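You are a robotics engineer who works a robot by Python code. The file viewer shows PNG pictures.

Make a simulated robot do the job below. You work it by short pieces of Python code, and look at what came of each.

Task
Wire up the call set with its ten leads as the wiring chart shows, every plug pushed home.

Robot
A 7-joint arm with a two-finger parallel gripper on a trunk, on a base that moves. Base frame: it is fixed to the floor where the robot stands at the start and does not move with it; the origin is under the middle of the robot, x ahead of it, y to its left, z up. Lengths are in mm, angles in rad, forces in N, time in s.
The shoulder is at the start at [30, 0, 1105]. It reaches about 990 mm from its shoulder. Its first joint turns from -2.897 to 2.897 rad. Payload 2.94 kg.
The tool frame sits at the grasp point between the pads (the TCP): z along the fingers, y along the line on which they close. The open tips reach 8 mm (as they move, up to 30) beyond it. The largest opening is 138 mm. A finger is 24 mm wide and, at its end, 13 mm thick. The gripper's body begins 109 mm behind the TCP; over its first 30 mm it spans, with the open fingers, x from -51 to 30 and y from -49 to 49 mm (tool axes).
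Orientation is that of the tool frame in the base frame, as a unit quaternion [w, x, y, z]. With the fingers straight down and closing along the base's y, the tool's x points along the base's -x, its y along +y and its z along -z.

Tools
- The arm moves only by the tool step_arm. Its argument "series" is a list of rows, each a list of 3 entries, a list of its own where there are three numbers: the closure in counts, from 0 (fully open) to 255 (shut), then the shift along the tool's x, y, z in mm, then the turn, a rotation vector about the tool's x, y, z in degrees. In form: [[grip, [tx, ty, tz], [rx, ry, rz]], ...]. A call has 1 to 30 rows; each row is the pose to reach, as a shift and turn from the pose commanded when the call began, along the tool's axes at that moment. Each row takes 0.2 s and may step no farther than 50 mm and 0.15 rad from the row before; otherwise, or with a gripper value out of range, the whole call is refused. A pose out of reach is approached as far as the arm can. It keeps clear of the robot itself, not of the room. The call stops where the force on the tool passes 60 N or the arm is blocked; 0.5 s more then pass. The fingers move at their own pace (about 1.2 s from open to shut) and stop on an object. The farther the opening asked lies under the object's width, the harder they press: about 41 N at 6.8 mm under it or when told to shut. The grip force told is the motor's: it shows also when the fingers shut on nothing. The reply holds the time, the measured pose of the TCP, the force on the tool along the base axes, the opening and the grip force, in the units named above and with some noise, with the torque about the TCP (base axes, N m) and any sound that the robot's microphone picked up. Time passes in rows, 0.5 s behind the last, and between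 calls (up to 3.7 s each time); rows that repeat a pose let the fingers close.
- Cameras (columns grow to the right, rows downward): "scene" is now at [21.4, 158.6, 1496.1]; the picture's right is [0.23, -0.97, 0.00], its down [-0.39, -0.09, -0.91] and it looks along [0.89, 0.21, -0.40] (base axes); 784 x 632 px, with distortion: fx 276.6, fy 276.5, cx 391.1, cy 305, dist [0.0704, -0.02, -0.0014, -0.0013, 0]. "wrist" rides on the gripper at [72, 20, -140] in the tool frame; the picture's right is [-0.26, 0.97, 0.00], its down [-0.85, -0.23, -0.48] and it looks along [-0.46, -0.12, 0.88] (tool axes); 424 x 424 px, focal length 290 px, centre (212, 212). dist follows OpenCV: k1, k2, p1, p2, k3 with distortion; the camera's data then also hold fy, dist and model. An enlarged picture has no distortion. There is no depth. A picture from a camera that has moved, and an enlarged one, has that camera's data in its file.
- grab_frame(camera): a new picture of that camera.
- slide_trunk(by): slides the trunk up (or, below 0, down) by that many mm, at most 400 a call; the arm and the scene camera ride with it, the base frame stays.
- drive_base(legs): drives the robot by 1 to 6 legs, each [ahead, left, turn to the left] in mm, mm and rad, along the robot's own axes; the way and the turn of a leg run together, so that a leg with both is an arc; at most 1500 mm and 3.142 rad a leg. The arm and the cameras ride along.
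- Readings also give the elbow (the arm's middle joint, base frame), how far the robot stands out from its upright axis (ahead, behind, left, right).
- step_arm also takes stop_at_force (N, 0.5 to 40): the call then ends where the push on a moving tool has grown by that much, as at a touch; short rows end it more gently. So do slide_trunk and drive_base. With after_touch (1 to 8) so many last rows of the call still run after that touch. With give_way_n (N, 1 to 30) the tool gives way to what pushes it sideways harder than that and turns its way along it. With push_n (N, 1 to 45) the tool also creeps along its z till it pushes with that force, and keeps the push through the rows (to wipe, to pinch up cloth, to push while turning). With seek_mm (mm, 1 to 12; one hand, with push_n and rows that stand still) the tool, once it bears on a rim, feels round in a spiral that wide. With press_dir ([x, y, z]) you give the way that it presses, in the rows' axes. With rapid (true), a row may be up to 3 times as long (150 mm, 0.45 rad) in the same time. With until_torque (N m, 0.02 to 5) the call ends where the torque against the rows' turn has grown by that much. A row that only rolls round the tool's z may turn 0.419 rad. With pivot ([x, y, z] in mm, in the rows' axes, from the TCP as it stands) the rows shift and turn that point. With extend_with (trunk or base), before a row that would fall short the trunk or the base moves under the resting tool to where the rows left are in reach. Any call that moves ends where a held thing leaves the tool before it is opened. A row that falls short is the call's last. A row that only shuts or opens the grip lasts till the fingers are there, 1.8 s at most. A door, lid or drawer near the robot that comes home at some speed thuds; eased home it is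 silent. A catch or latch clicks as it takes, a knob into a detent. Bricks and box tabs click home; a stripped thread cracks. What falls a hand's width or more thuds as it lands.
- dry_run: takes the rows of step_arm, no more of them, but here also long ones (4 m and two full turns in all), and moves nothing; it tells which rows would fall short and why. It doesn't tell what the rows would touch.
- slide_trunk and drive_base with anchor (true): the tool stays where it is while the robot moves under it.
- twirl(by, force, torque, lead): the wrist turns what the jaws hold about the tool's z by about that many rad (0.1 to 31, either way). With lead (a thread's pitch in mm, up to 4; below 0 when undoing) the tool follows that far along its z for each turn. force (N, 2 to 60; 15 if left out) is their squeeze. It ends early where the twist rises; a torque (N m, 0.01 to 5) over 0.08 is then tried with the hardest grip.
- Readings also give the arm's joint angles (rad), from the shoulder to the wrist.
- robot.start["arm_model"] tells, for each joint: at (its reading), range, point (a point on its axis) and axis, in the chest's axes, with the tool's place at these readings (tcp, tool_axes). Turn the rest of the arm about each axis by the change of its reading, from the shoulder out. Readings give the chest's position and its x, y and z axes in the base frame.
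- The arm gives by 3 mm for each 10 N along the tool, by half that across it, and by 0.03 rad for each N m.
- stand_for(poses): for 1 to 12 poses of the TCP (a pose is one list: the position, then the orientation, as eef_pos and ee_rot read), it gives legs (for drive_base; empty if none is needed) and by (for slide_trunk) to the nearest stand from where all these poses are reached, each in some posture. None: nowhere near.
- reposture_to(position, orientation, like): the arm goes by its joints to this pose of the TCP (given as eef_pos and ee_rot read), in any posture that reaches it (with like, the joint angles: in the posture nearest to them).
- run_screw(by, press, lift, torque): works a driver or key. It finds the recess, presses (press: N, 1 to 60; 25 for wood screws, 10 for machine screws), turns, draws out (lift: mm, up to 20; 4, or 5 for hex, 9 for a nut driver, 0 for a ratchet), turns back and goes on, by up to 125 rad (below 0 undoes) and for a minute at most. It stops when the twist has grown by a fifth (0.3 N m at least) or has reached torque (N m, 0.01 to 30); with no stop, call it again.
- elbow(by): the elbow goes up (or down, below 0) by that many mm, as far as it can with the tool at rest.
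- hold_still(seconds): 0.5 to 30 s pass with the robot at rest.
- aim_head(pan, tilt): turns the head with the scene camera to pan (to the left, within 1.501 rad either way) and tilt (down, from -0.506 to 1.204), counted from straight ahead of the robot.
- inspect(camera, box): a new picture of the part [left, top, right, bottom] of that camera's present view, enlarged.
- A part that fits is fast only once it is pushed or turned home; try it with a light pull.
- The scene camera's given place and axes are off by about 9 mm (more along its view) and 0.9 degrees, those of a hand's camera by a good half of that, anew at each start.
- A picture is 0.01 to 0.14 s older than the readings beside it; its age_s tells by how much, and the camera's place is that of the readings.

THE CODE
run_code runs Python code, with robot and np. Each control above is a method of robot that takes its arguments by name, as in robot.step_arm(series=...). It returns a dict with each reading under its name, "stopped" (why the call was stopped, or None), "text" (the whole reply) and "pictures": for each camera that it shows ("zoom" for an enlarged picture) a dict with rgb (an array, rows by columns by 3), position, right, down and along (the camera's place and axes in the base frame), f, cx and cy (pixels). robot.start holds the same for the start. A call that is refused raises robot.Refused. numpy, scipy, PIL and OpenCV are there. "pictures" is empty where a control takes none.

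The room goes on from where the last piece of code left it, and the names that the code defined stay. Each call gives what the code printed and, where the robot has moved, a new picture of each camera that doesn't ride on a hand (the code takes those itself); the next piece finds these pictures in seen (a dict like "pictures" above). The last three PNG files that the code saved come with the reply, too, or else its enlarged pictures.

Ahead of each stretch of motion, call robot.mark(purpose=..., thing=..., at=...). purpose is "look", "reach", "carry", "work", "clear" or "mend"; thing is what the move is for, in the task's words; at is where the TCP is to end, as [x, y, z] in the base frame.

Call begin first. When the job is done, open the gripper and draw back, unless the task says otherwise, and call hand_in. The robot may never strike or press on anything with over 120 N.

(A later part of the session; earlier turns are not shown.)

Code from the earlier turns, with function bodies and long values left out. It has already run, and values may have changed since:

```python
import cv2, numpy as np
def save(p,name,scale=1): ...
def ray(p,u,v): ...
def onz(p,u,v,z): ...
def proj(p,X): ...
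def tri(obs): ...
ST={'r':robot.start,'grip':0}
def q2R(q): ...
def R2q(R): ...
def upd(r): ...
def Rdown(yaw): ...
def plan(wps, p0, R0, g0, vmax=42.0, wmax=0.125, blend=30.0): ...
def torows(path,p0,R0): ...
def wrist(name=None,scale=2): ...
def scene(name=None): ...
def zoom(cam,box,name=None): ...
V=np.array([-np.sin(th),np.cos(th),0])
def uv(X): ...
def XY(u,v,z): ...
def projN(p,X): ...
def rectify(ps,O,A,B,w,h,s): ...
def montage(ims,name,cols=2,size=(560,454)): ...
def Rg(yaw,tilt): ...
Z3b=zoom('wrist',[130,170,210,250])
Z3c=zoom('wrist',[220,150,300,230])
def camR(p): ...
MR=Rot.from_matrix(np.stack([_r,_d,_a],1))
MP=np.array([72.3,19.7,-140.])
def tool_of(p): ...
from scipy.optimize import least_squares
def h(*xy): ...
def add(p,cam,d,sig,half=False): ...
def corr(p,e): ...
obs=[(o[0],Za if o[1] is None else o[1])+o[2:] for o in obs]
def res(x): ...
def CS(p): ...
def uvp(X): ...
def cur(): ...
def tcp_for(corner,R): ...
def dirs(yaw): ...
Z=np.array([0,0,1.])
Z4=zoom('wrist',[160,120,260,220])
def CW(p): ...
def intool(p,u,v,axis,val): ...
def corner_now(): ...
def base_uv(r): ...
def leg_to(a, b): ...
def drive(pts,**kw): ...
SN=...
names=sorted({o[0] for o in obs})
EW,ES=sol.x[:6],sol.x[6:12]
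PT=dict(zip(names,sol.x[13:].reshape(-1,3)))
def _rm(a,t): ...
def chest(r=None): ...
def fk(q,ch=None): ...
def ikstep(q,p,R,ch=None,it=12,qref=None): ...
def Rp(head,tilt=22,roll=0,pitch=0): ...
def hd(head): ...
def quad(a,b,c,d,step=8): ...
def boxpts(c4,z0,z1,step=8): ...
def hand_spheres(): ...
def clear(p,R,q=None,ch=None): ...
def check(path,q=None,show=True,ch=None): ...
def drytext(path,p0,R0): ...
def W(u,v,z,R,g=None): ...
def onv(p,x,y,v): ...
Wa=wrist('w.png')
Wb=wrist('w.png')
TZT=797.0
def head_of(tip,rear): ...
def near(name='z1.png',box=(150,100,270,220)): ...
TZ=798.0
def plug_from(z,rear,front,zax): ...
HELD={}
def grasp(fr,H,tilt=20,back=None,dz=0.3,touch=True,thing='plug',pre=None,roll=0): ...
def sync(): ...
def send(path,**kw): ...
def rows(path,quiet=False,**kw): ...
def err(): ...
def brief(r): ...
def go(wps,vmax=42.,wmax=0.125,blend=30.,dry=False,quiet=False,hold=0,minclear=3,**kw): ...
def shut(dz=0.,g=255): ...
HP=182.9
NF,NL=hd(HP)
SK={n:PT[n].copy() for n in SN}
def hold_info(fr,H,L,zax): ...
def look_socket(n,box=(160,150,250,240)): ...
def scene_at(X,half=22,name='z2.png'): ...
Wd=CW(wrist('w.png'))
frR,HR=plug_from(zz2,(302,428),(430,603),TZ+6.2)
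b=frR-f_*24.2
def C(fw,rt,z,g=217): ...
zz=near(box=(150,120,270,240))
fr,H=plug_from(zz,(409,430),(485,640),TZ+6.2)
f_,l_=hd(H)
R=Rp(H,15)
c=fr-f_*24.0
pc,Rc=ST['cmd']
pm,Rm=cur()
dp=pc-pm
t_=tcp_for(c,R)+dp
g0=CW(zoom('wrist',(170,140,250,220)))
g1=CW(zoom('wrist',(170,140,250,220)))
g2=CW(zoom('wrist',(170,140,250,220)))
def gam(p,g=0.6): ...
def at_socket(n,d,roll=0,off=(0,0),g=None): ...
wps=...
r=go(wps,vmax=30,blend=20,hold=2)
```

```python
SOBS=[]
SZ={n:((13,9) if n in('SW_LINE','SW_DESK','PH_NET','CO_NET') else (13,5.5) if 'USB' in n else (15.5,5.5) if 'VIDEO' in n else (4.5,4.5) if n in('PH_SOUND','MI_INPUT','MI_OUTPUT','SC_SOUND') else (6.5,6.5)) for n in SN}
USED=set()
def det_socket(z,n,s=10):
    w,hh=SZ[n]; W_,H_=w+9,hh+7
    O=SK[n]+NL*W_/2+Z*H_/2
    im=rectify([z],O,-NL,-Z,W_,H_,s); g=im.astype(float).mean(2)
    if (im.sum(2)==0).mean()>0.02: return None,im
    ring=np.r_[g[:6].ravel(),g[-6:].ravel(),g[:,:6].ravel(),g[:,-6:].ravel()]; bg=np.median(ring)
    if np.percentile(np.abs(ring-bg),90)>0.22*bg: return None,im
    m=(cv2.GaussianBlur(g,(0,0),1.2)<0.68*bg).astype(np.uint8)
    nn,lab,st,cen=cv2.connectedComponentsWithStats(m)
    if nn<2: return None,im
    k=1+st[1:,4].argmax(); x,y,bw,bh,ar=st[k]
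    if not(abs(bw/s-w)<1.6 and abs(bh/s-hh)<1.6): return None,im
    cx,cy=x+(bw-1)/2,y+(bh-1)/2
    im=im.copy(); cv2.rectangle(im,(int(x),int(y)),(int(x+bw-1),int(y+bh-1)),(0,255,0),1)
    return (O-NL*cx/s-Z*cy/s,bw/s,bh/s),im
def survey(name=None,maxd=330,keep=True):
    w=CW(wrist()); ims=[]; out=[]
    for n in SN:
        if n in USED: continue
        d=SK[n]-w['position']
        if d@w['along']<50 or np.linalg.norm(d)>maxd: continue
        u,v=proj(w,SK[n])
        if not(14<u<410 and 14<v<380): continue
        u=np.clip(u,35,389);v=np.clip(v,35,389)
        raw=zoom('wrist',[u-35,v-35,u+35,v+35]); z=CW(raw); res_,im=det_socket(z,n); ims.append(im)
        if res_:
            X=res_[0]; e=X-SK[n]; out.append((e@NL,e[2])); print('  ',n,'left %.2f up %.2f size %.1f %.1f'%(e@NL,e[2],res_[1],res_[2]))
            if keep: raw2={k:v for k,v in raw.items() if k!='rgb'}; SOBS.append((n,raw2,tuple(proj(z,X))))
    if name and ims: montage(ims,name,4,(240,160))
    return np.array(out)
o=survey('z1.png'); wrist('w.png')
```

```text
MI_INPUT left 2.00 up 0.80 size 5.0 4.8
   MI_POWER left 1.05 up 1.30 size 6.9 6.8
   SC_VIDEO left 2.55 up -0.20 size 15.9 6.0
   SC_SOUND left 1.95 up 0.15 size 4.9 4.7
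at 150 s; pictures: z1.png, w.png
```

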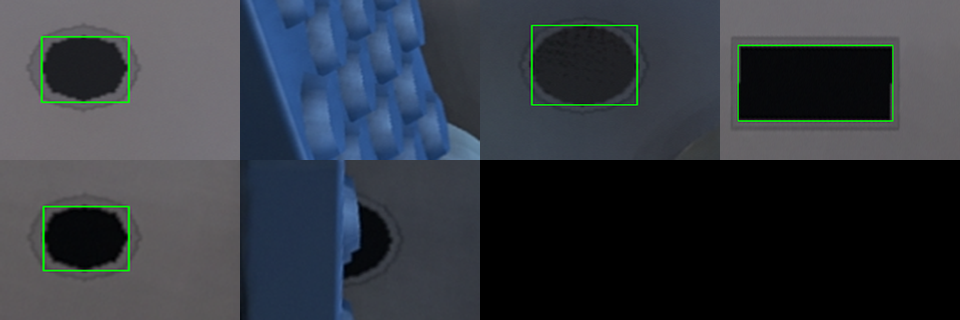

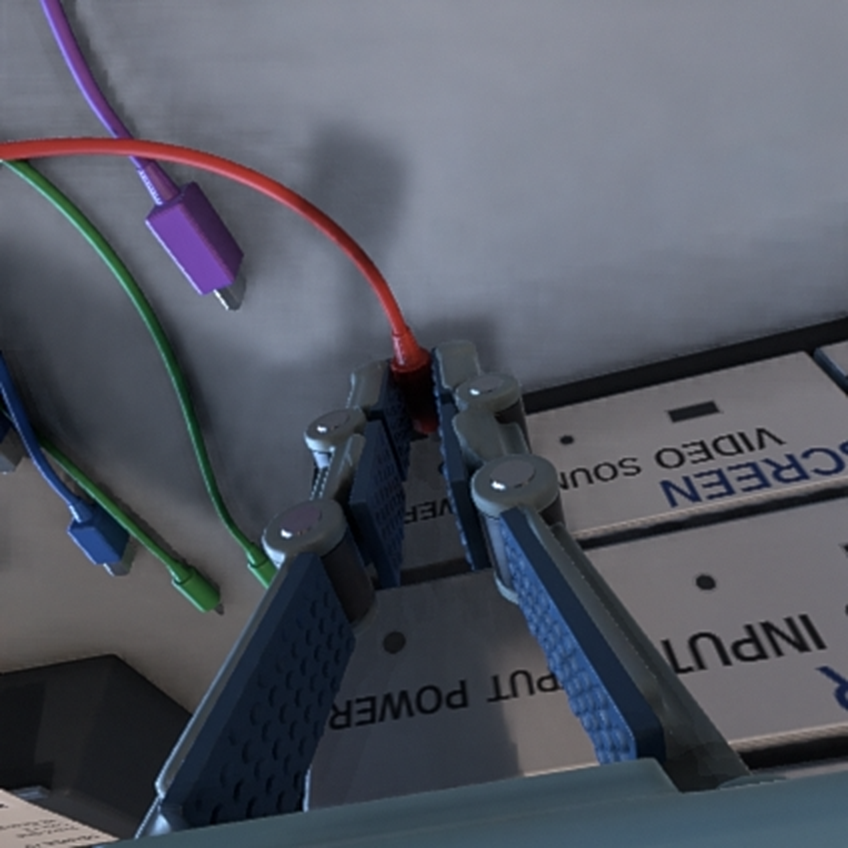

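```python
def survey_pic(raw,tag):
    z=CW(raw) if 'tool' not in raw else raw; k=0
    for n in SN:
        d=SK[n]-z['position']
        if d@z['along']<50 or np.linalg.norm(d)>330: continue
        u,v=proj(z,SK[n])
        if not(10<u<414 and 10<v<380): continue
        res_,im=det_socket(z,n)
        if res_:
            e=res_[0]-SK[n]; print(tag,n,'left %.2f up %.2f'%(e@NL,e[2]))
            rr={k:v for k,v in raw.items() if k not in('rgb','tool')}
            if 'tool' in raw:
                tp_,tR_=raw['tool']; M=(tR_*MR).as_matrix(); rr.update(position=tp_+tR_.apply(MP),right=M[:,0],down=M[:,1],along=M[:,2])
            SOBS.append((n,rr,tuple(proj(z,res_[0]))))
for raw,tag in ((Wa,'a'),(Wb,'b'),(Wd,'d')): survey_pic(raw,tag)
GI={'SW_LINE':(0,-1,2),'SW_DESK':(0,0,2),'SW_POWER':(0,1,2),'PH_NET':(1,-.5,2),'PH_SOUND':(1,.5,2),'CO_NET':(0,-1.5,1),'CO_USB':(0,-.5,1),'CO_VIDEO':(0,.5,1),'CO_POWER':(0,1.5,1),'MI_USB':(1,-1.5,1),'MI_INPUT':(1,-.5,1),'MI_OUTPUT':(1,.5,1),'MI_POWER':(1,1.5,1),'ONE':(0,-1.5,0),'TWO':(0,-.5,0),'THREE':(0,.5,0),'FOUR':(0,1.5,0),'SC_VIDEO':(1,-1,0),'SC_SOUND':(1,0,0),'SC_POWER':(1,1,0)}
def grid(g):
    u0,v0,z0,hp,p,rp,du=g; f_,l_=hd(hp)
    return {n:XY(u0,v0,z0)-l_*((a-.5)*du+b*p)+Z*rp*c for n,(a,b,c) in GI.items()}
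G=np.array([601.2,-101,835.6,182.9,42.5,60.6,178.5])
FING=[(Z3b,(470/2,150/2),(12,-20.5)),(Z3b,(590/2,497/2),(-12,-20.5)),(Z3c,(194/2,192/2),(12,20.5)),(Z4,h(193,527),(12,-14.65)),(Z4,h(588,428),(12,14.65)),(Z4,h(284,808),(-12,-14.65))]
pn=[n for n in names if n not in SN]
TOUCH=[]
def res2(x):
    ew,es,zt,g=x[:6],x[6:12],x[12],x[13:20]; X=dict(zip(pn,x[20:].reshape(-1,3))); X.update(grid(g)); r=[]; cache={}
    def cc(p,e):
        if id(p) not in cache: cache[id(p)]=corr(p,e)
        return cache[id(p)]
    for n,p,c,xy,s in obs: r+=list((proj(cc(p,ew if c=='w' else es),X[n])-xy)/(s*1.5))
    for n,p,xy in SOBS: r+=list((proj(cc(p,ew),X[n])-xy)/(p['f']*0.0016))
    for p,xy,(fx,fy) in FING:
        a,b=tool_of(p); r+=list((proj(cc(p,ew),a+b.apply([fx,fy,zt]))-np.array(xy))/3)
    r+=list(ew/[3,3,3,.006,.006,.006])+list(es/[5,5,8,.01,.01,.01])+[(zt-29.5)/1.0]
    for n in ('g1a','g1b','g2a','g2b','r1a','r1b'): r.append((X[n][2]-(797.1+30-zt+6.2))/1.5)
    for n,P_ in TOUCH: r.append((X[n]-P_)@hd(g[3])[0]/0.6)
    return np.array(r)
XB=np.r_[EW,ES,29.3,G,np.array([PT[n] for n in pn]).ravel()]
def refit():
    global XB,EW,ES,G,SK,HP,NF,NL
    sol=least_squares(res2,XB,loss='soft_l1',x_scale='jac'); XB=sol.x
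    sd=np.sqrt(np.diag(np.linalg.inv(sol.jac.T@sol.jac)))
    EW,ES,G=XB[:6].copy(),XB[6:12].copy(),XB[13:20].copy(); SK=grid(G); HP=G[3]; NF,NL=hd(HP)
    print('EW',EW,sd[:6],'\nzt',XB[12],'G',G,sd[13:20]); e=sol.fun[2*len(obs):2*len(obs)+2*len(SOBS)]; print('socket rms',np.sqrt(np.mean(e**2)),np.abs(e).max())
old=SK['SC_POWER'].copy(); refit(); print(uvp(old),uvp(SK['SC_POWER']))
o=survey(keep=False)
```

```text
a PH_SOUND left 1.60 up 1.30
a MI_INPUT left 2.25 up 0.55
a MI_OUTPUT left 1.95 up 0.75
a SC_VIDEO left 2.70 up -0.30
a SC_SOUND left 2.25 up 0.05
a SC_POWER left 2.00 up -0.20
b FOUR left 1.60 up 1.35
b SC_SOUND left 0.60 up 1.20
b SC_POWER left 0.40 up 1.05
d MI_OUTPUT left 4.30 up 2.50
d MI_POWER left 4.00 up 2.55
d SC_POWER left 4.25 up 1.75
EW [-0.6021 -2.2149 -0.1979  0.0029  0.0076 -0.002 ] [0.3127 0.5032 0.692  0.0011 0.0012 0.0015] 
zt 29.452426000338342 G [ 603.3148 -101.1529  836.5452  182.6762   42.1233   60.1867  177.3474] [0.2346 0.2736 0.7751 0.1161 0.1059 0.1516 0.2319]
socket rms 1.376130052548561 3.6538717457376575
[595.3  30.5 835.5] [597.2  29.5 836.5]
   MI_INPUT left 0.15 up 0.15 size 4.9 4.7
   MI_POWER left 0.10 up 0.35 size 6.8 6.7
   SC_VIDEO left 0.35 up 0.05 size 15.7 5.9
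   SC_SOUND left 0.10 up 0.05 size 4.8 4.7
at 150 s; pictures: 247_zoom.png, 248_zoom.png, 249_zoom.png
```

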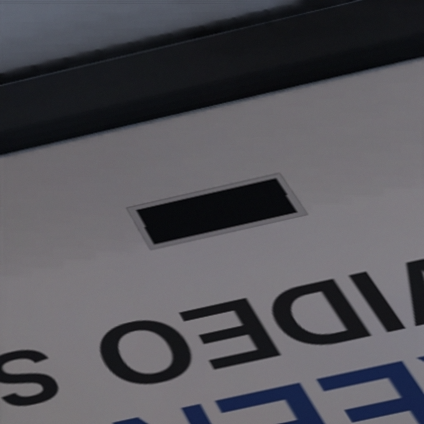

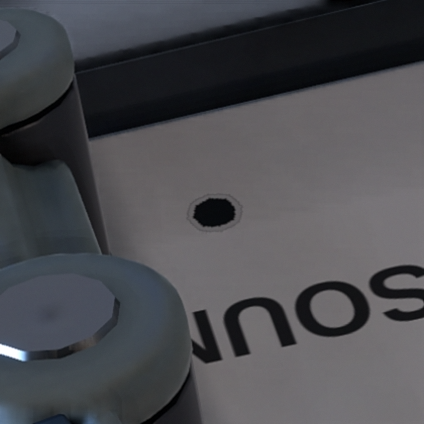

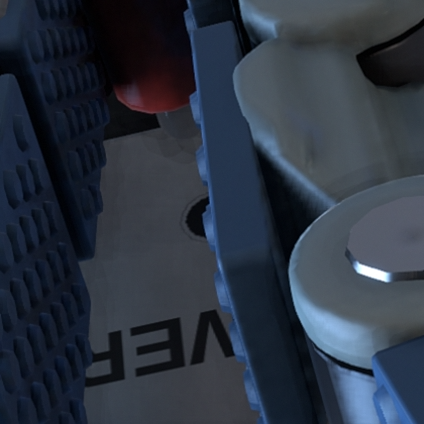

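```python
def tip_now():
    p,R=cur(); return p+R.apply(HELD['tip'])
def tip_err(n):
    e=tip_now()-SK[n]; return np.round([e@NF,e@NL,e[2]],2)
def push_in(n,off=(0,0),force=12,extra=3,step=2.,roll=0):
    e=tip_err(n); print('tip fwd,left,up',e)
    pc,Rc=ST['cmd']; pm,Rm=cur(); g=ST['grip']
    Rt=Rp(HP,HELD['tilt'],roll); R=Rt*Rm.inv()*Rc
    tipc=pc+Rc.apply(HELD['tip'])+NL*(off[0]-e[1])+Z*(off[1]-e[2])-NF*e[0]   # commanded tip at the face
    ds=[min(e[0]+3,-4),-3]+list(np.arange(-1.5,HELD['L']+extra+0.1,step))
    path=[(tipc+NF*d-R.apply(HELD['tip']),R,g) for d in ds]
    robot.mark(purpose='work',thing='push the plug into '+n,at=list(path[-1][0]))
    r=rows(path,stop_at_force=force); print('tip fwd,left,up',tip_err(n)); return r
r=push_in('SC_POWER',off=(0.2,0.1))
print(r['text'])
zk=look_socket('SC_POWER'); zs_=scene_at(SK['SC_POWER']-NF*20)
```

```text
tip fwd,left,up [-11.47  -0.14  -2.47]
t 152.7 F uvz [ 7.  -1.9  0.8] T [0.03, -0.16, 0.05] open 12.6 gf 12.2 J [0.6, 1.138, 1.014, 1.347, -1.119, 0.963, 0.552] stopped None
tip fwd,left,up [ 9.42  0.1  -0.43]
t: 152.7
eef_pos: [569.6, 241.8, 864.3]
ee_rot: [0.028, 0.971, 0.201, -0.123]
wrist_force: [7.2, 0.6, 0.8]
torque: [0.03, -0.16, 0.05]
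opening: 12.6
grip_force: 12.2
joint angles: [0.6, 1.138, 1.014, 1.347, -1.119, 0.963, 0.552]
elbow: [860.2, 509.8, 1237.7]
joints allow a turn about the tool's z of: [3.665, -3.491]
trunk travel left (down, up): [-324.0, 130.0]
robot x, y, heading: [1223.9, 480.3, -2.749]
stands out: [714.0, 283.0, 283.0, 283.0]
chest position: [1221.2, 479.3, 1103.6]
chest axes: [[-0.9253, -0.3792, 0.0008], [0.3792, -0.9253, -0.0002], [0.0008, 0.0001, 1.0]]
head pan, tilt: [0.251, 0.902]
socket px [524. 570.] tip px [555. 658.]
at 153 s; pictures: scene, z1.png, z2.png
```

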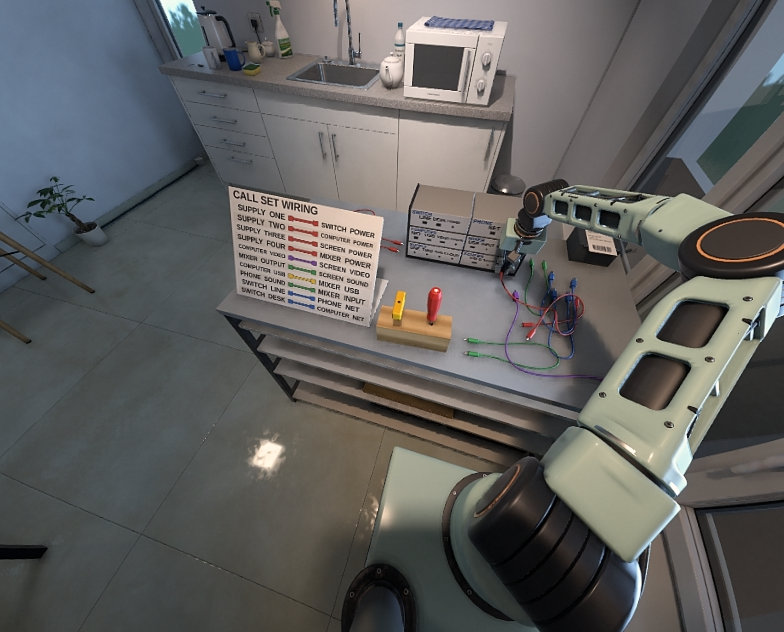

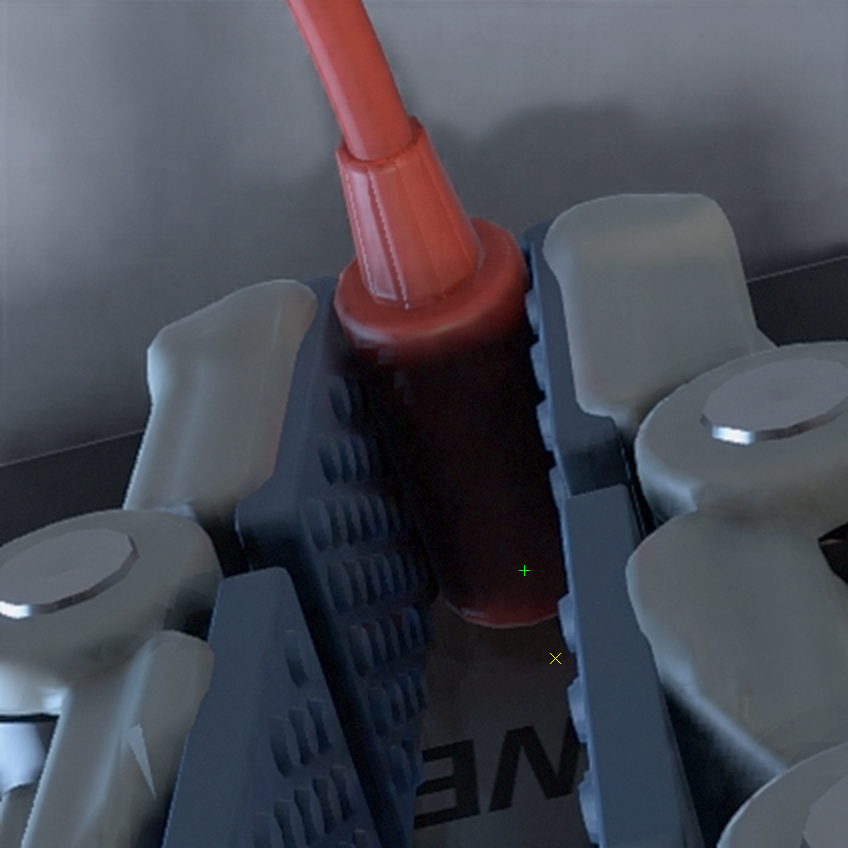

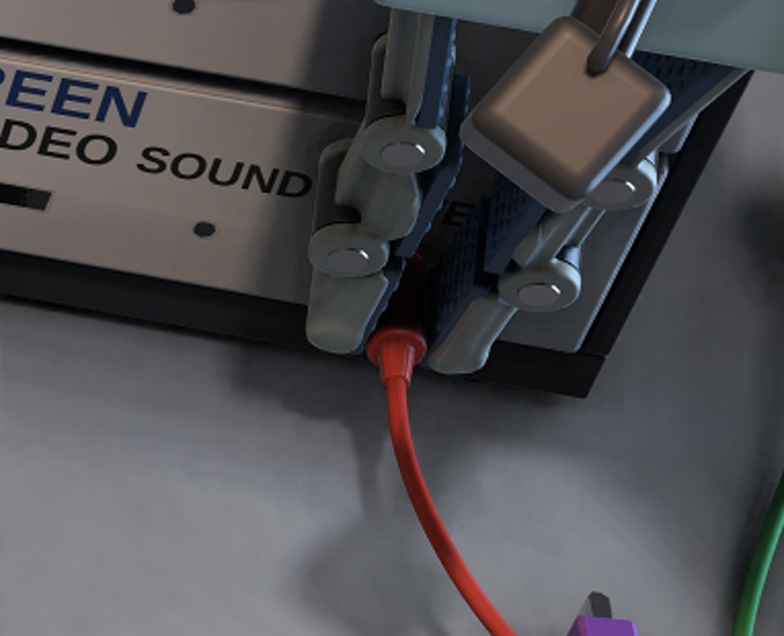

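```python
def axial(ds,g=None,**kw):
    pc,Rc=ST['cmd']; g=ST['grip'] if g is None else g
    return rows([(pc+NF*d,Rc,g) for d in ds],**kw)
r=axial([1,2,3,3,3]); print(tip_err('SC_POWER'),err())
g1=CW(zoom('wrist',(170,150,250,230)))
r=axial([-3,-6,-7.5,-7.5,-7.5]); print(tip_err('SC_POWER'),err())
g2=CW(zoom('wrist',(170,150,250,230)))
montage([gam(g1),gam(g2)],'z1.png',2,(560,560))
```

```text
t 153.7 F uvz [13.1 -0.5  3.8] T [-0.01, -0.09, 0.01] open 12.6 gf 12.8 J [0.593, 1.143, 1.011, 1.335, -1.119, 0.967, 0.55] stopped None
   >> mean force: [12.18, 4.31, 2.91] | heard: snap
[10.7   0.14 -0.25] (array([ 5.9, -0.4, -1.5]), array([-0.26,  0.56, -0.21]))
t 154.8 F uvz [-4.3 -1.2  0. ] T [-0.04, 0.0, 0.01] open 12.6 gf 12.8 J [0.604, 1.129, 1.007, 1.363, -1.127, 0.942, 0.567] stopped None
   >> mean force: [-2.66, -2.68, -0.85]
[ 9.82  0.81 -0.78] (array([-0.3, -1.4, -2.4]), array([-0.29, -0.2 , -0.12]))
at 155 s; pictures: scene, z1.png
```

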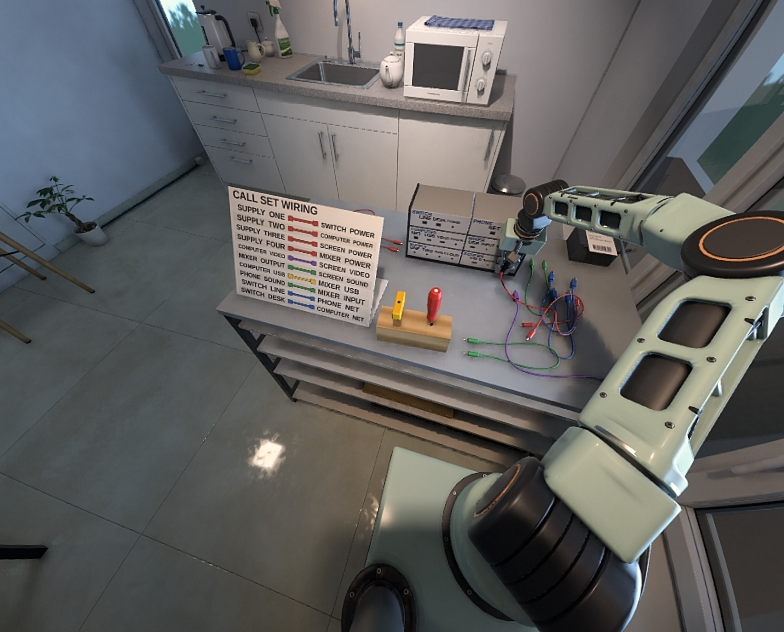

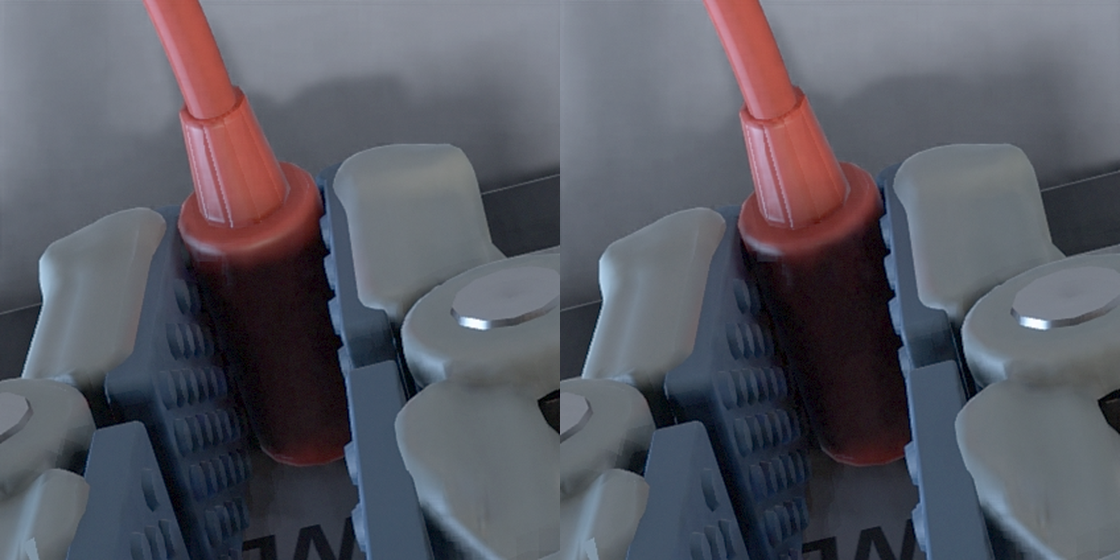

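```python
def release(n,up=(45,60),g=215,roll=0,extra=None):
    pm,Rm=cur(); pc,Rc=ST['cmd']; p1=pc+NF*1.2
    ax=-Rc.apply([0,0,1]); end=p1-NF*up[0]+Z*up[1]
    robot.mark(purpose='clear',thing='plug in '+n,at=list(end))
    path=[(p1,Rc,g),(p1,Rc,g),(p1+ax*5-NF*2,Rc,g),(p1+ax*18-NF*5,Rc,g)]
    path+=plan([(end,Rc,g)] if extra is None else extra,path[-1][0],Rc,g,vmax=35)
    w,_=check(path); r=rows(path); USED.add(n); return r
TOUCH.append(('SC_POWER',SK['SC_POWER']+NF*0.6))
r=release('SC_POWER',up=(50,90))
zr=CS(zoom('scene',[470,250,650,400],'z2.png')); Wd=CW(wrist('w.png'))
```

```text
rows 8 clear {'stack': (0, 'palm', 0), 'table': (60, 'finger', 0)} limit margin 0.93 ikerr 0.000 q end [ 0.74  0.92  1.13  1.54 -1.02  1.01  0.58] elbow [1037.1  195.3 1308.7]
t 156.9 F uvz [-0.4 -0.2 -0.3] T [-0.05, -0.02, 0.0] open 21.2 gf 0.1 J [0.747, 0.934, 1.136, 1.538, -1.028, 1.021, 0.578] stopped None
at 157 s; pictures: scene, z2.png, w.png
```

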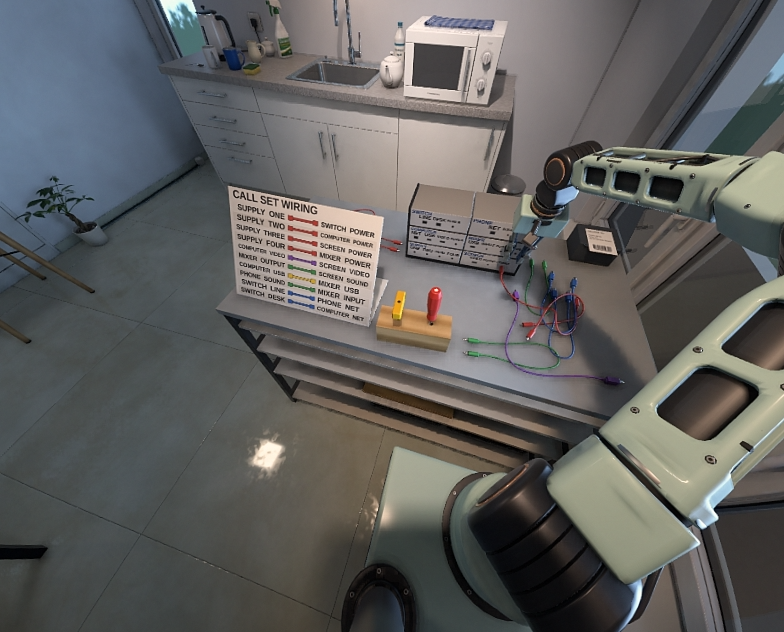

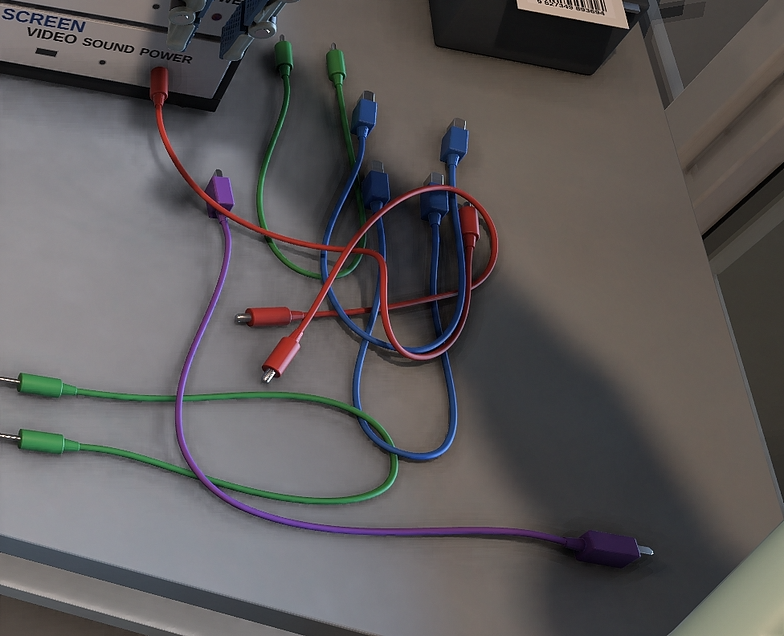

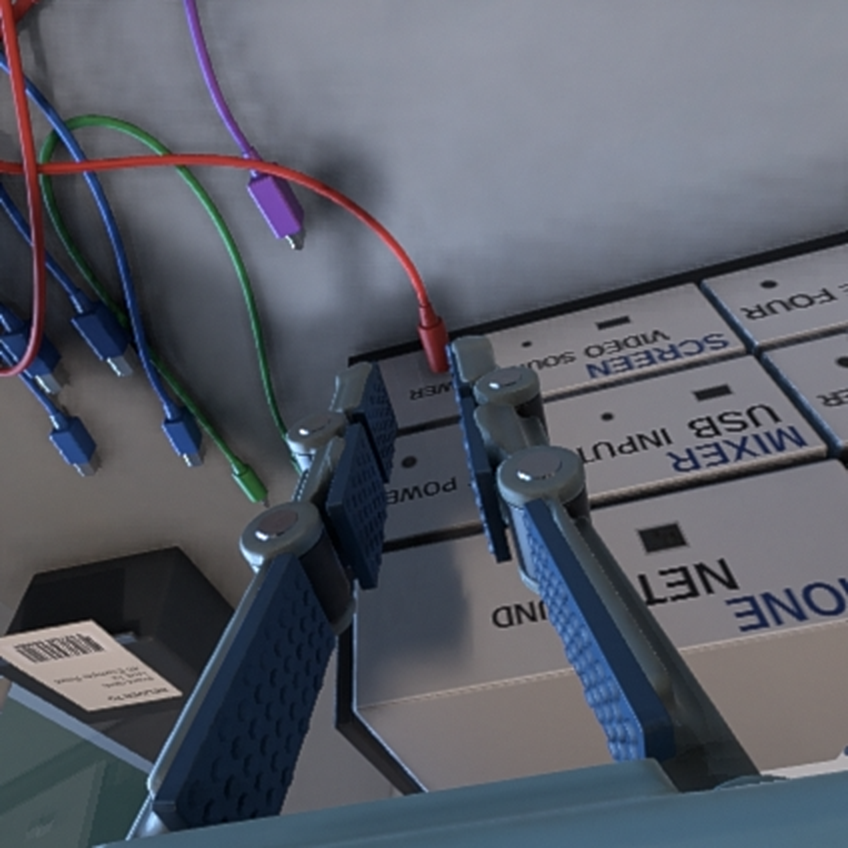

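```python
zr=CS(zoom('scene',[535,280,605,340],'z2.png')); zw=CW(zoom('wrist',[0,0,140,250])); montage([zw],'z1.png',1,(848,848))
```

```text
at 157 s; pictures: z2.png, z1.png
```

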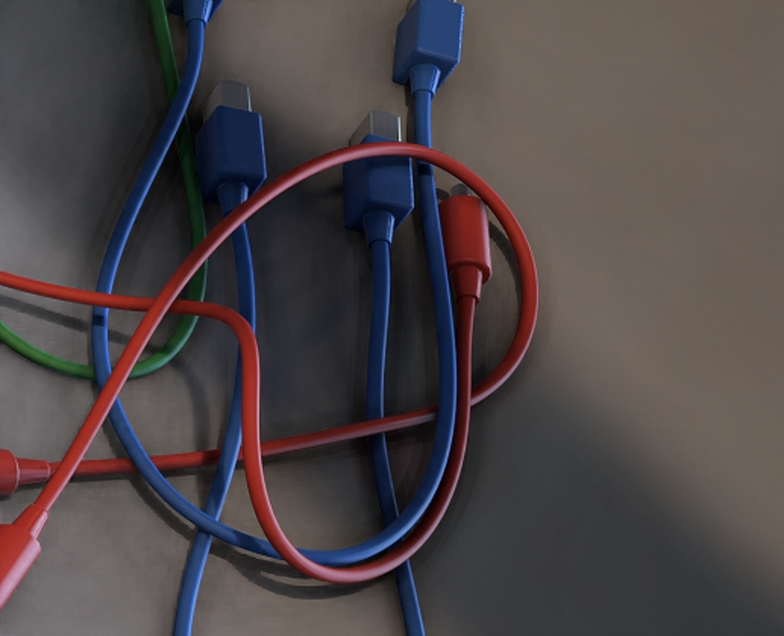

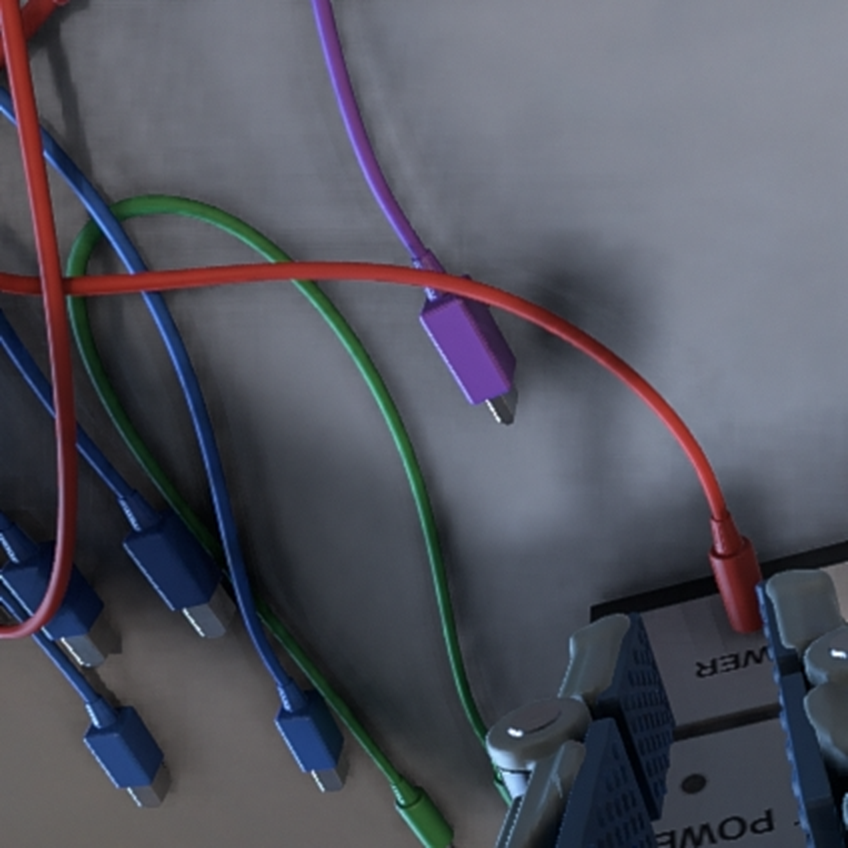

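```python
zr=CS(zoom('scene',[470,250,650,400]))
def trace(pa,A,pb,B):
    # points A in picture pa matched to polyline B in picture pb
    B=np.array(B,float); s=np.r_[0,np.cumsum(np.linalg.norm(np.diff(B,axis=0),axis=1))]; t=np.linspace(0,s[-1],200)
    Bd=np.c_[np.interp(t,s,B[:,0]),np.interp(t,s,B[:,1])]
    for a in A:
        best=min((tri([(pa,*a),(pb,*b)]) for b in Bd),key=lambda x:x[1][0]); print(uvp(best[0]),round(best[1][0],1))
trace(zw,[h(*x) for x in [(715,500),(690,445),(640,388),(560,330),(470,292),(380,272),(200,277),(52,287)]],zr,[(159,105),(163,135),(178,170),(205,198),(230,217),(270,235),(320,247),(375,252)])
print('B',uvp(onz(zw,*h(503,420),TZ+12)),uvp(onz(zw,*h(430,260),TZ+9)))
print('green1 strand',[uvp(onz(zw,*h(*x),TZ+2)) for x in [(300,280),(400,430),(445,600)]])
```

```text
[639.1  32.  838.2] 0.2
[655.3  35.  837. ] 0.1
[668.5  44.5 827.5] 0.1
[683.3  61.2 817.3] 0.2
[695.3  80.5 812.1] 0.0
[703.8 100.9 809.1] 0.1
[712.9 141.9 811.8] 0.0
[721.2 168.7 824.6] 0.1
B [660.7  84.8 810. ] [703.2  88.5 807. ]
green1 strand [array([704. , 123.9, 800. ]), array([660.1, 116.4, 800. ]), array([601.8, 126.7, 800. ])]
at 157 s; pictures: 274_zoom.png
```

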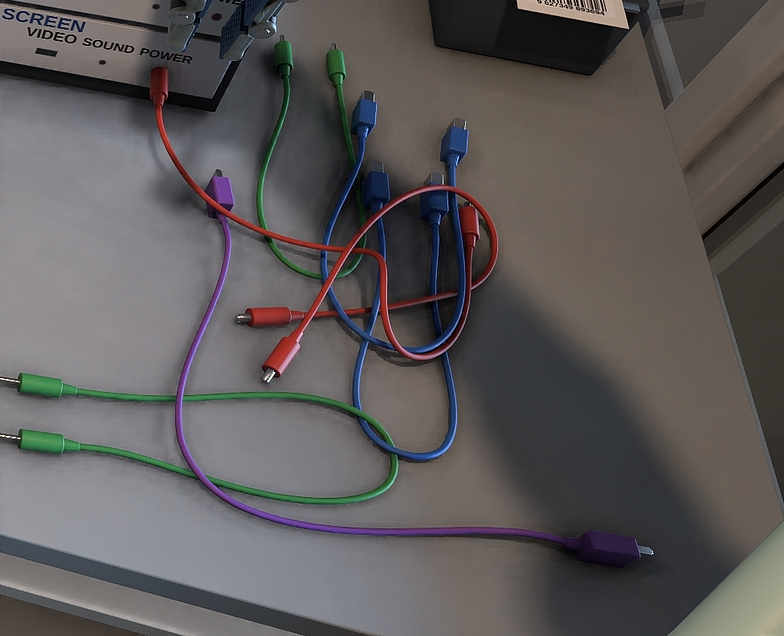

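```python
sync()
wps=[W(662,64,TZT+60,Rp(180,18),255),W(661,64,TZT+10,Rp(180,18),255),W(695,30,TZT+3,Rp(170,14),255),W(745,-60,TZT+1.2,Rp(140,7),255),W(768,-178,TZT+1.2,Rp(110,4),255)]
robot.mark(purpose='mend',thing='red lead, drawn out of the knot',at=list(wps[-1][0]))
r=go(wps,vmax=22,blend=6); print(err())
zr=CS(zoom('scene',[440,250,640,400],'z2.png')); Wd=CW(wrist('w.png'))
```

```text
rows 19 clear {'chart': (30, 'cam', 18), 'stack': (50, 'finger', 3), 'red': (53, 'cam', 11), 'yel': (51, 'palm', 18), 'table': (26, 'finger', 12)} limit margin 0.79 ikerr 0.000 q end [ 0.17  1.    0.82  1.56 -0.91  1.01  2.21] elbow [ 967.4   43.9 1279.3]
t 161.2 F uvz [-1.   0.7 -0.1] T [-0.02, 0.03, 0.0] open 0.2 gf 31.7 J [0.169, 0.991, 0.819, 1.56, -0.902, 1.011, 2.217] stopped None
(array([ 3.3, -1. ,  1.1]), array([0.11, 0.01, 0.28]))
at 161 s; pictures: scene, z2.png, w.png
```

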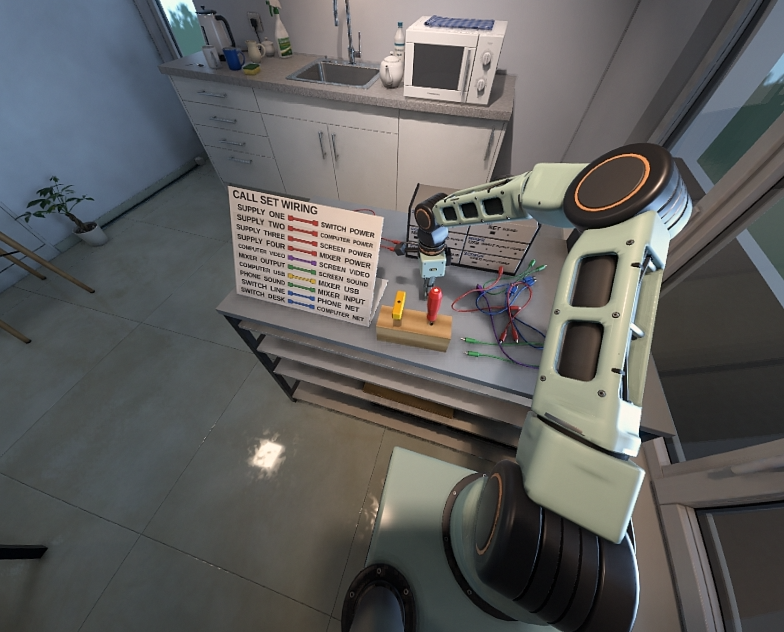

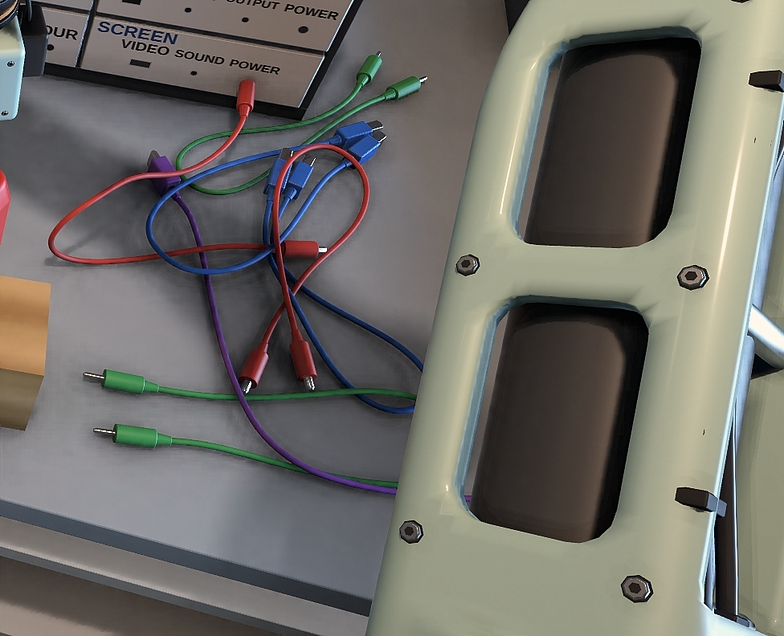

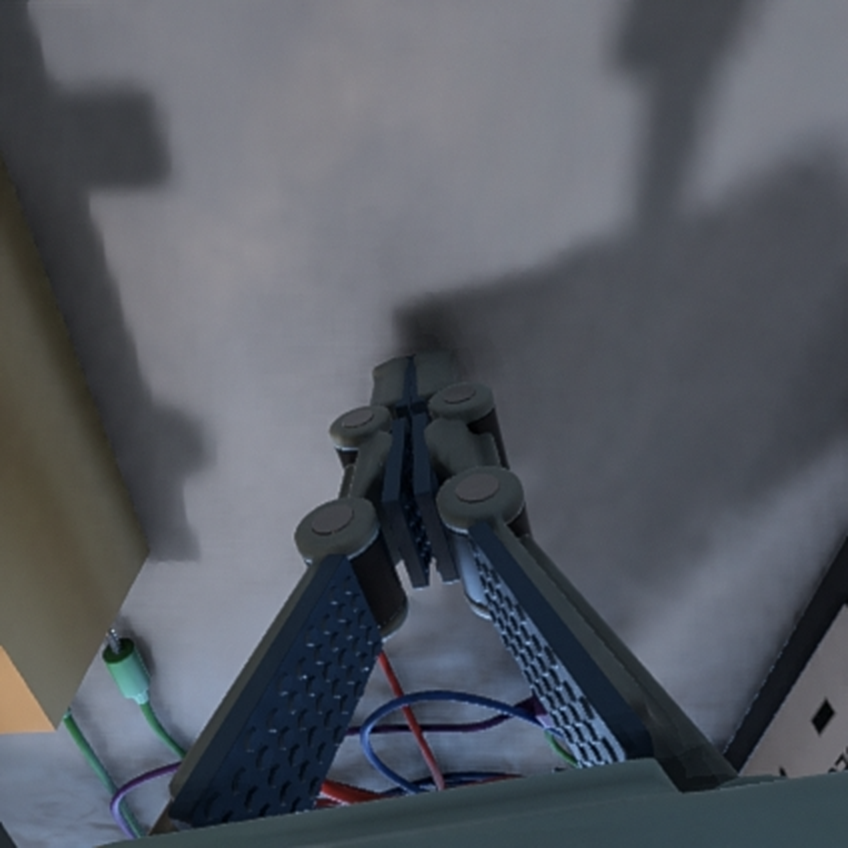

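```python
zr=CS(zoom('scene',[468,262,553,345],'z2.png')); zr2=CS(zoom('scene',[492,272,540,322],'z1.png'))
```

```text
at 161 s; pictures: z2.png, z1.png
```

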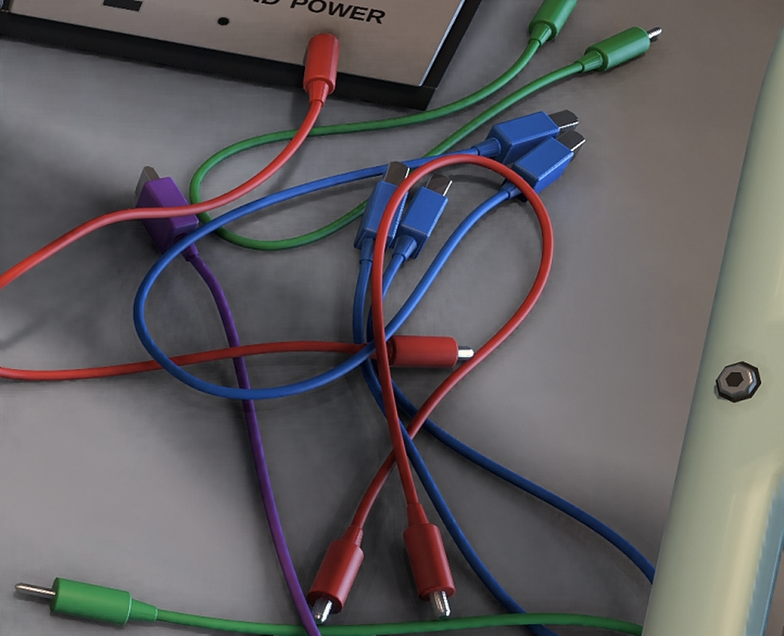

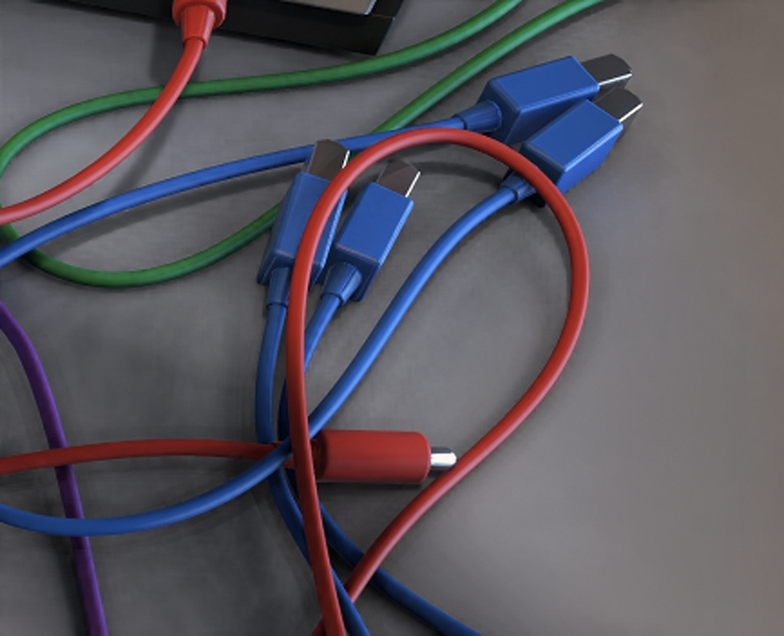

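```python
def pts(z,L,zz=TZ+2):
    print([tuple(float(a) for a in uvp(onz(z,*xy,zz))[:2]) for xy in L])
pts(zr,[(420,527),(437,592),(444,616),(345,545),(325,598)],TZ+6)
pts(zr,[(430,490),(470,555),(530,620),(445,620),(300,628)])
pts(zr,[(395,351),(455,353),(472,353)],TZ+7)
pts(zr,[(137,310),(150,345),(200,385),(250,395),(310,385),(0,372),(100,370),(240,350)],TZ+4)
a=onz(zr,420,527,TZ+6); b=onz(zr,437,592,TZ+6); H=head_of(b,a); print(H)
f_,l_=hd(H); R=Rp(H,16.5); c=b-f_*24; c[2]=TZT+45
wps=[W(765,-150,TZT+70,Rp(140,6),240),W(760,0,TZT+130,Rp(220,10),225),W(790,120,TZT+120,Rp(310,14),215),(tcp_for(c,R),R,215)]
go(wps,dry=True)
```

```text
[(812.6, 86.7), (839.6, 93.5), (849.2, 96.2), (829.1, 60.6), (854.4, 55.0)]
[(791.3, 91.0), (816.6, 106.0), (838.7, 127.2), (847.9, 97.9), (867.0, 48.2)]
[(731.5, 74.2), (725.4, 96.8), (723.4, 103.2)]
[(738.8, -24.4), (755.1, -17.5), (769.1, 3.2), (768.2, 22.2), (756.1, 44.1), (786.4, -72.0), (773.6, -34.8), (746.9, 16.7)]
14.18561093347889
rows 39 clear {'chart': (25, 'cam', 1), 'stack': (69, 'cam', 37), 'red': (39, 'cam', 7), 'yel': (55, 'palm', 0), 'table': (34, 'finger', 0)} limit margin 0.25 ikerr 0.000 q end [ 0.91  1.42  1.51  1.61 -1.29  1.76 -2.65] elbow [1027.8  276.6 1154.8]
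would fall short: row 14, 15 (row 14: joint 6, 7 at its end (1 is at the shoulder); short by 1.0 mm and 0.209 rad; another posture of the arm reaches the last pose; with extend_with the robot looks for a place from which the rows are in reach)
at 161 s; pictures: scene
```

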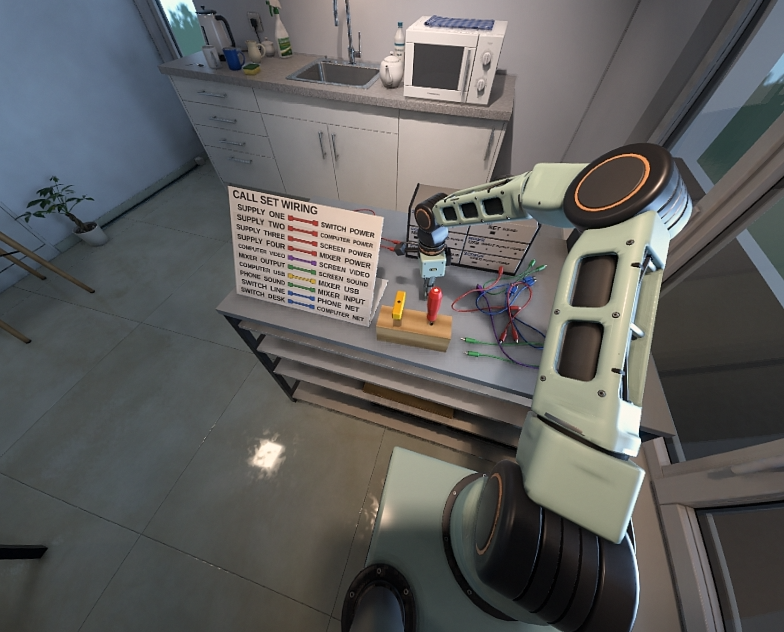

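```python
wps=[W(765,-150,TZT+70,Rp(100,4),240),W(790,0,TZT+130,Rp(55,10),225),(tcp_for(c+f_*8,R),R,217)]
pa=go(wps,dry=True)
wps2=[W(765,-150,TZT+70,Rp(140,6),240),W(760,0,TZT+130,Rp(220,5),225),W(790,120,TZT+110,Rp(310,5),215),(tcp_for(c,R),R,215)]
p0,R0=ST['cmd']; pa=plan(wps2,p0,R0,255); q=np.array(ST['r']['joint angles'])
for i,(p,Rr,g) in enumerate(pa):
    q,e=ikstep(q,p,Rr)
    if i%5==0: print(i,q.round(2))
print(drytext(pa,p0,R0))
```

```text
rows 16 clear {'chart': (32, 'cam', 0), 'red': (67, 'palm', 0), 'yel': (59, 'palm', 0), 'table': (44, 'finger', 0)} limit margin 0.00 ikerr 0.021 q end [ 0.31  0.72  0.26  1.64 -0.29  1.09  3.  ] elbow [1027.9   87.5 1352.5]
every row is in reach
0 [ 0.19  0.98  0.83  1.56 -0.91  1.02  2.15]
5 [ 0.37  0.9   1.01  1.64 -0.95  1.09  1.53]
10 [ 0.62  0.91  1.18  1.7  -0.99  1.12  0.82]
15 [ 0.82  0.99  1.34  1.68 -1.    1.24  0.08]
20 [ 0.96  1.09  1.44  1.69 -1.06  1.33 -0.6 ]
25 [ 1.05  1.19  1.51  1.69 -1.11  1.45 -1.27]
30 [ 1.05  1.28  1.53  1.66 -1.17  1.57 -1.89]
35 [ 0.95  1.36  1.49  1.61 -1.22  1.69 -2.44]
would fall short: row 14, 15 (row 14: joint 6, 7 at its end (1 is at the shoulder); short by 1.0 mm and 0.192 rad; another posture of the arm reaches the last pose; with extend_with the robot looks for a place from which the rows are in reach)
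at 161 s; pictures: scene
```

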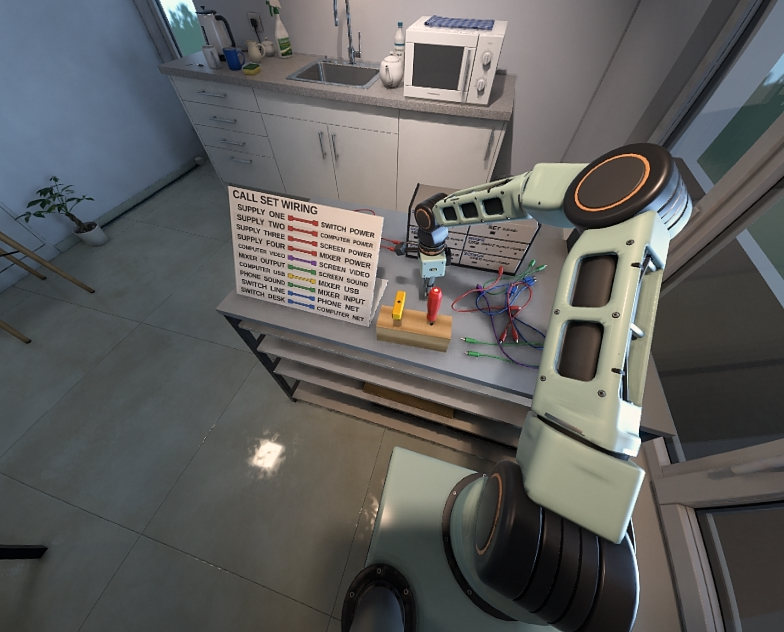

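```python
def torows(path,p0,R0):
    out=[];prev=np.zeros(3)
    for p,R,g in path:
        v=(R0.inv()*R).as_rotvec(); a=np.linalg.norm(v)
        if a>1e-6:
            v2=v/a*(a-2*np.pi)
            if np.linalg.norm(v2-prev)<np.linalg.norm(v-prev): v=v2
        prev=v; out.append([int(round(g)),[float(x) for x in R0.inv().apply(p-p0)],[float(x) for x in np.degrees(v)]])
    return out
c[2]=TZT+36
wps=[W(768,-150,TZT+70,Rp(100,4),240),W(790,0,TZT+125,Rp(55,10),225),(tcp_for(c+f_*8,R),R,219)]
robot.mark(purpose='reach',thing='red lead for SUPPLY FOUR',at=list(wps[-1][0]))
r=go(wps,hold=1); print(err())
zz=near(box=(130,90,270,230))
```

```text
rows 17 clear {'chart': (32, 'cam', 0), 'red': (65, 'palm', 1), 'yel': (58, 'palm', 0), 'table': (44, 'finger', 0)} limit margin 0.00 ikerr 0.021 q end [ 0.29  0.73  0.23  1.65 -0.27  1.07  3.  ] elbow [1023.8   84.7 1348.8]
t 165.1 F uvz [-0.2 -0.2  0.3] T [0.0, 0.01, 0.02] open 18.6 gf 0.0 J [0.3, 0.73, 0.248, 1.653, -0.284, 1.073, 3.012] stopped None
(array([ 1.2, -0. , -1.7]), array([ 0.09, -0.05,  0.15]))
at 165 s; pictures: scene, z1.png
```

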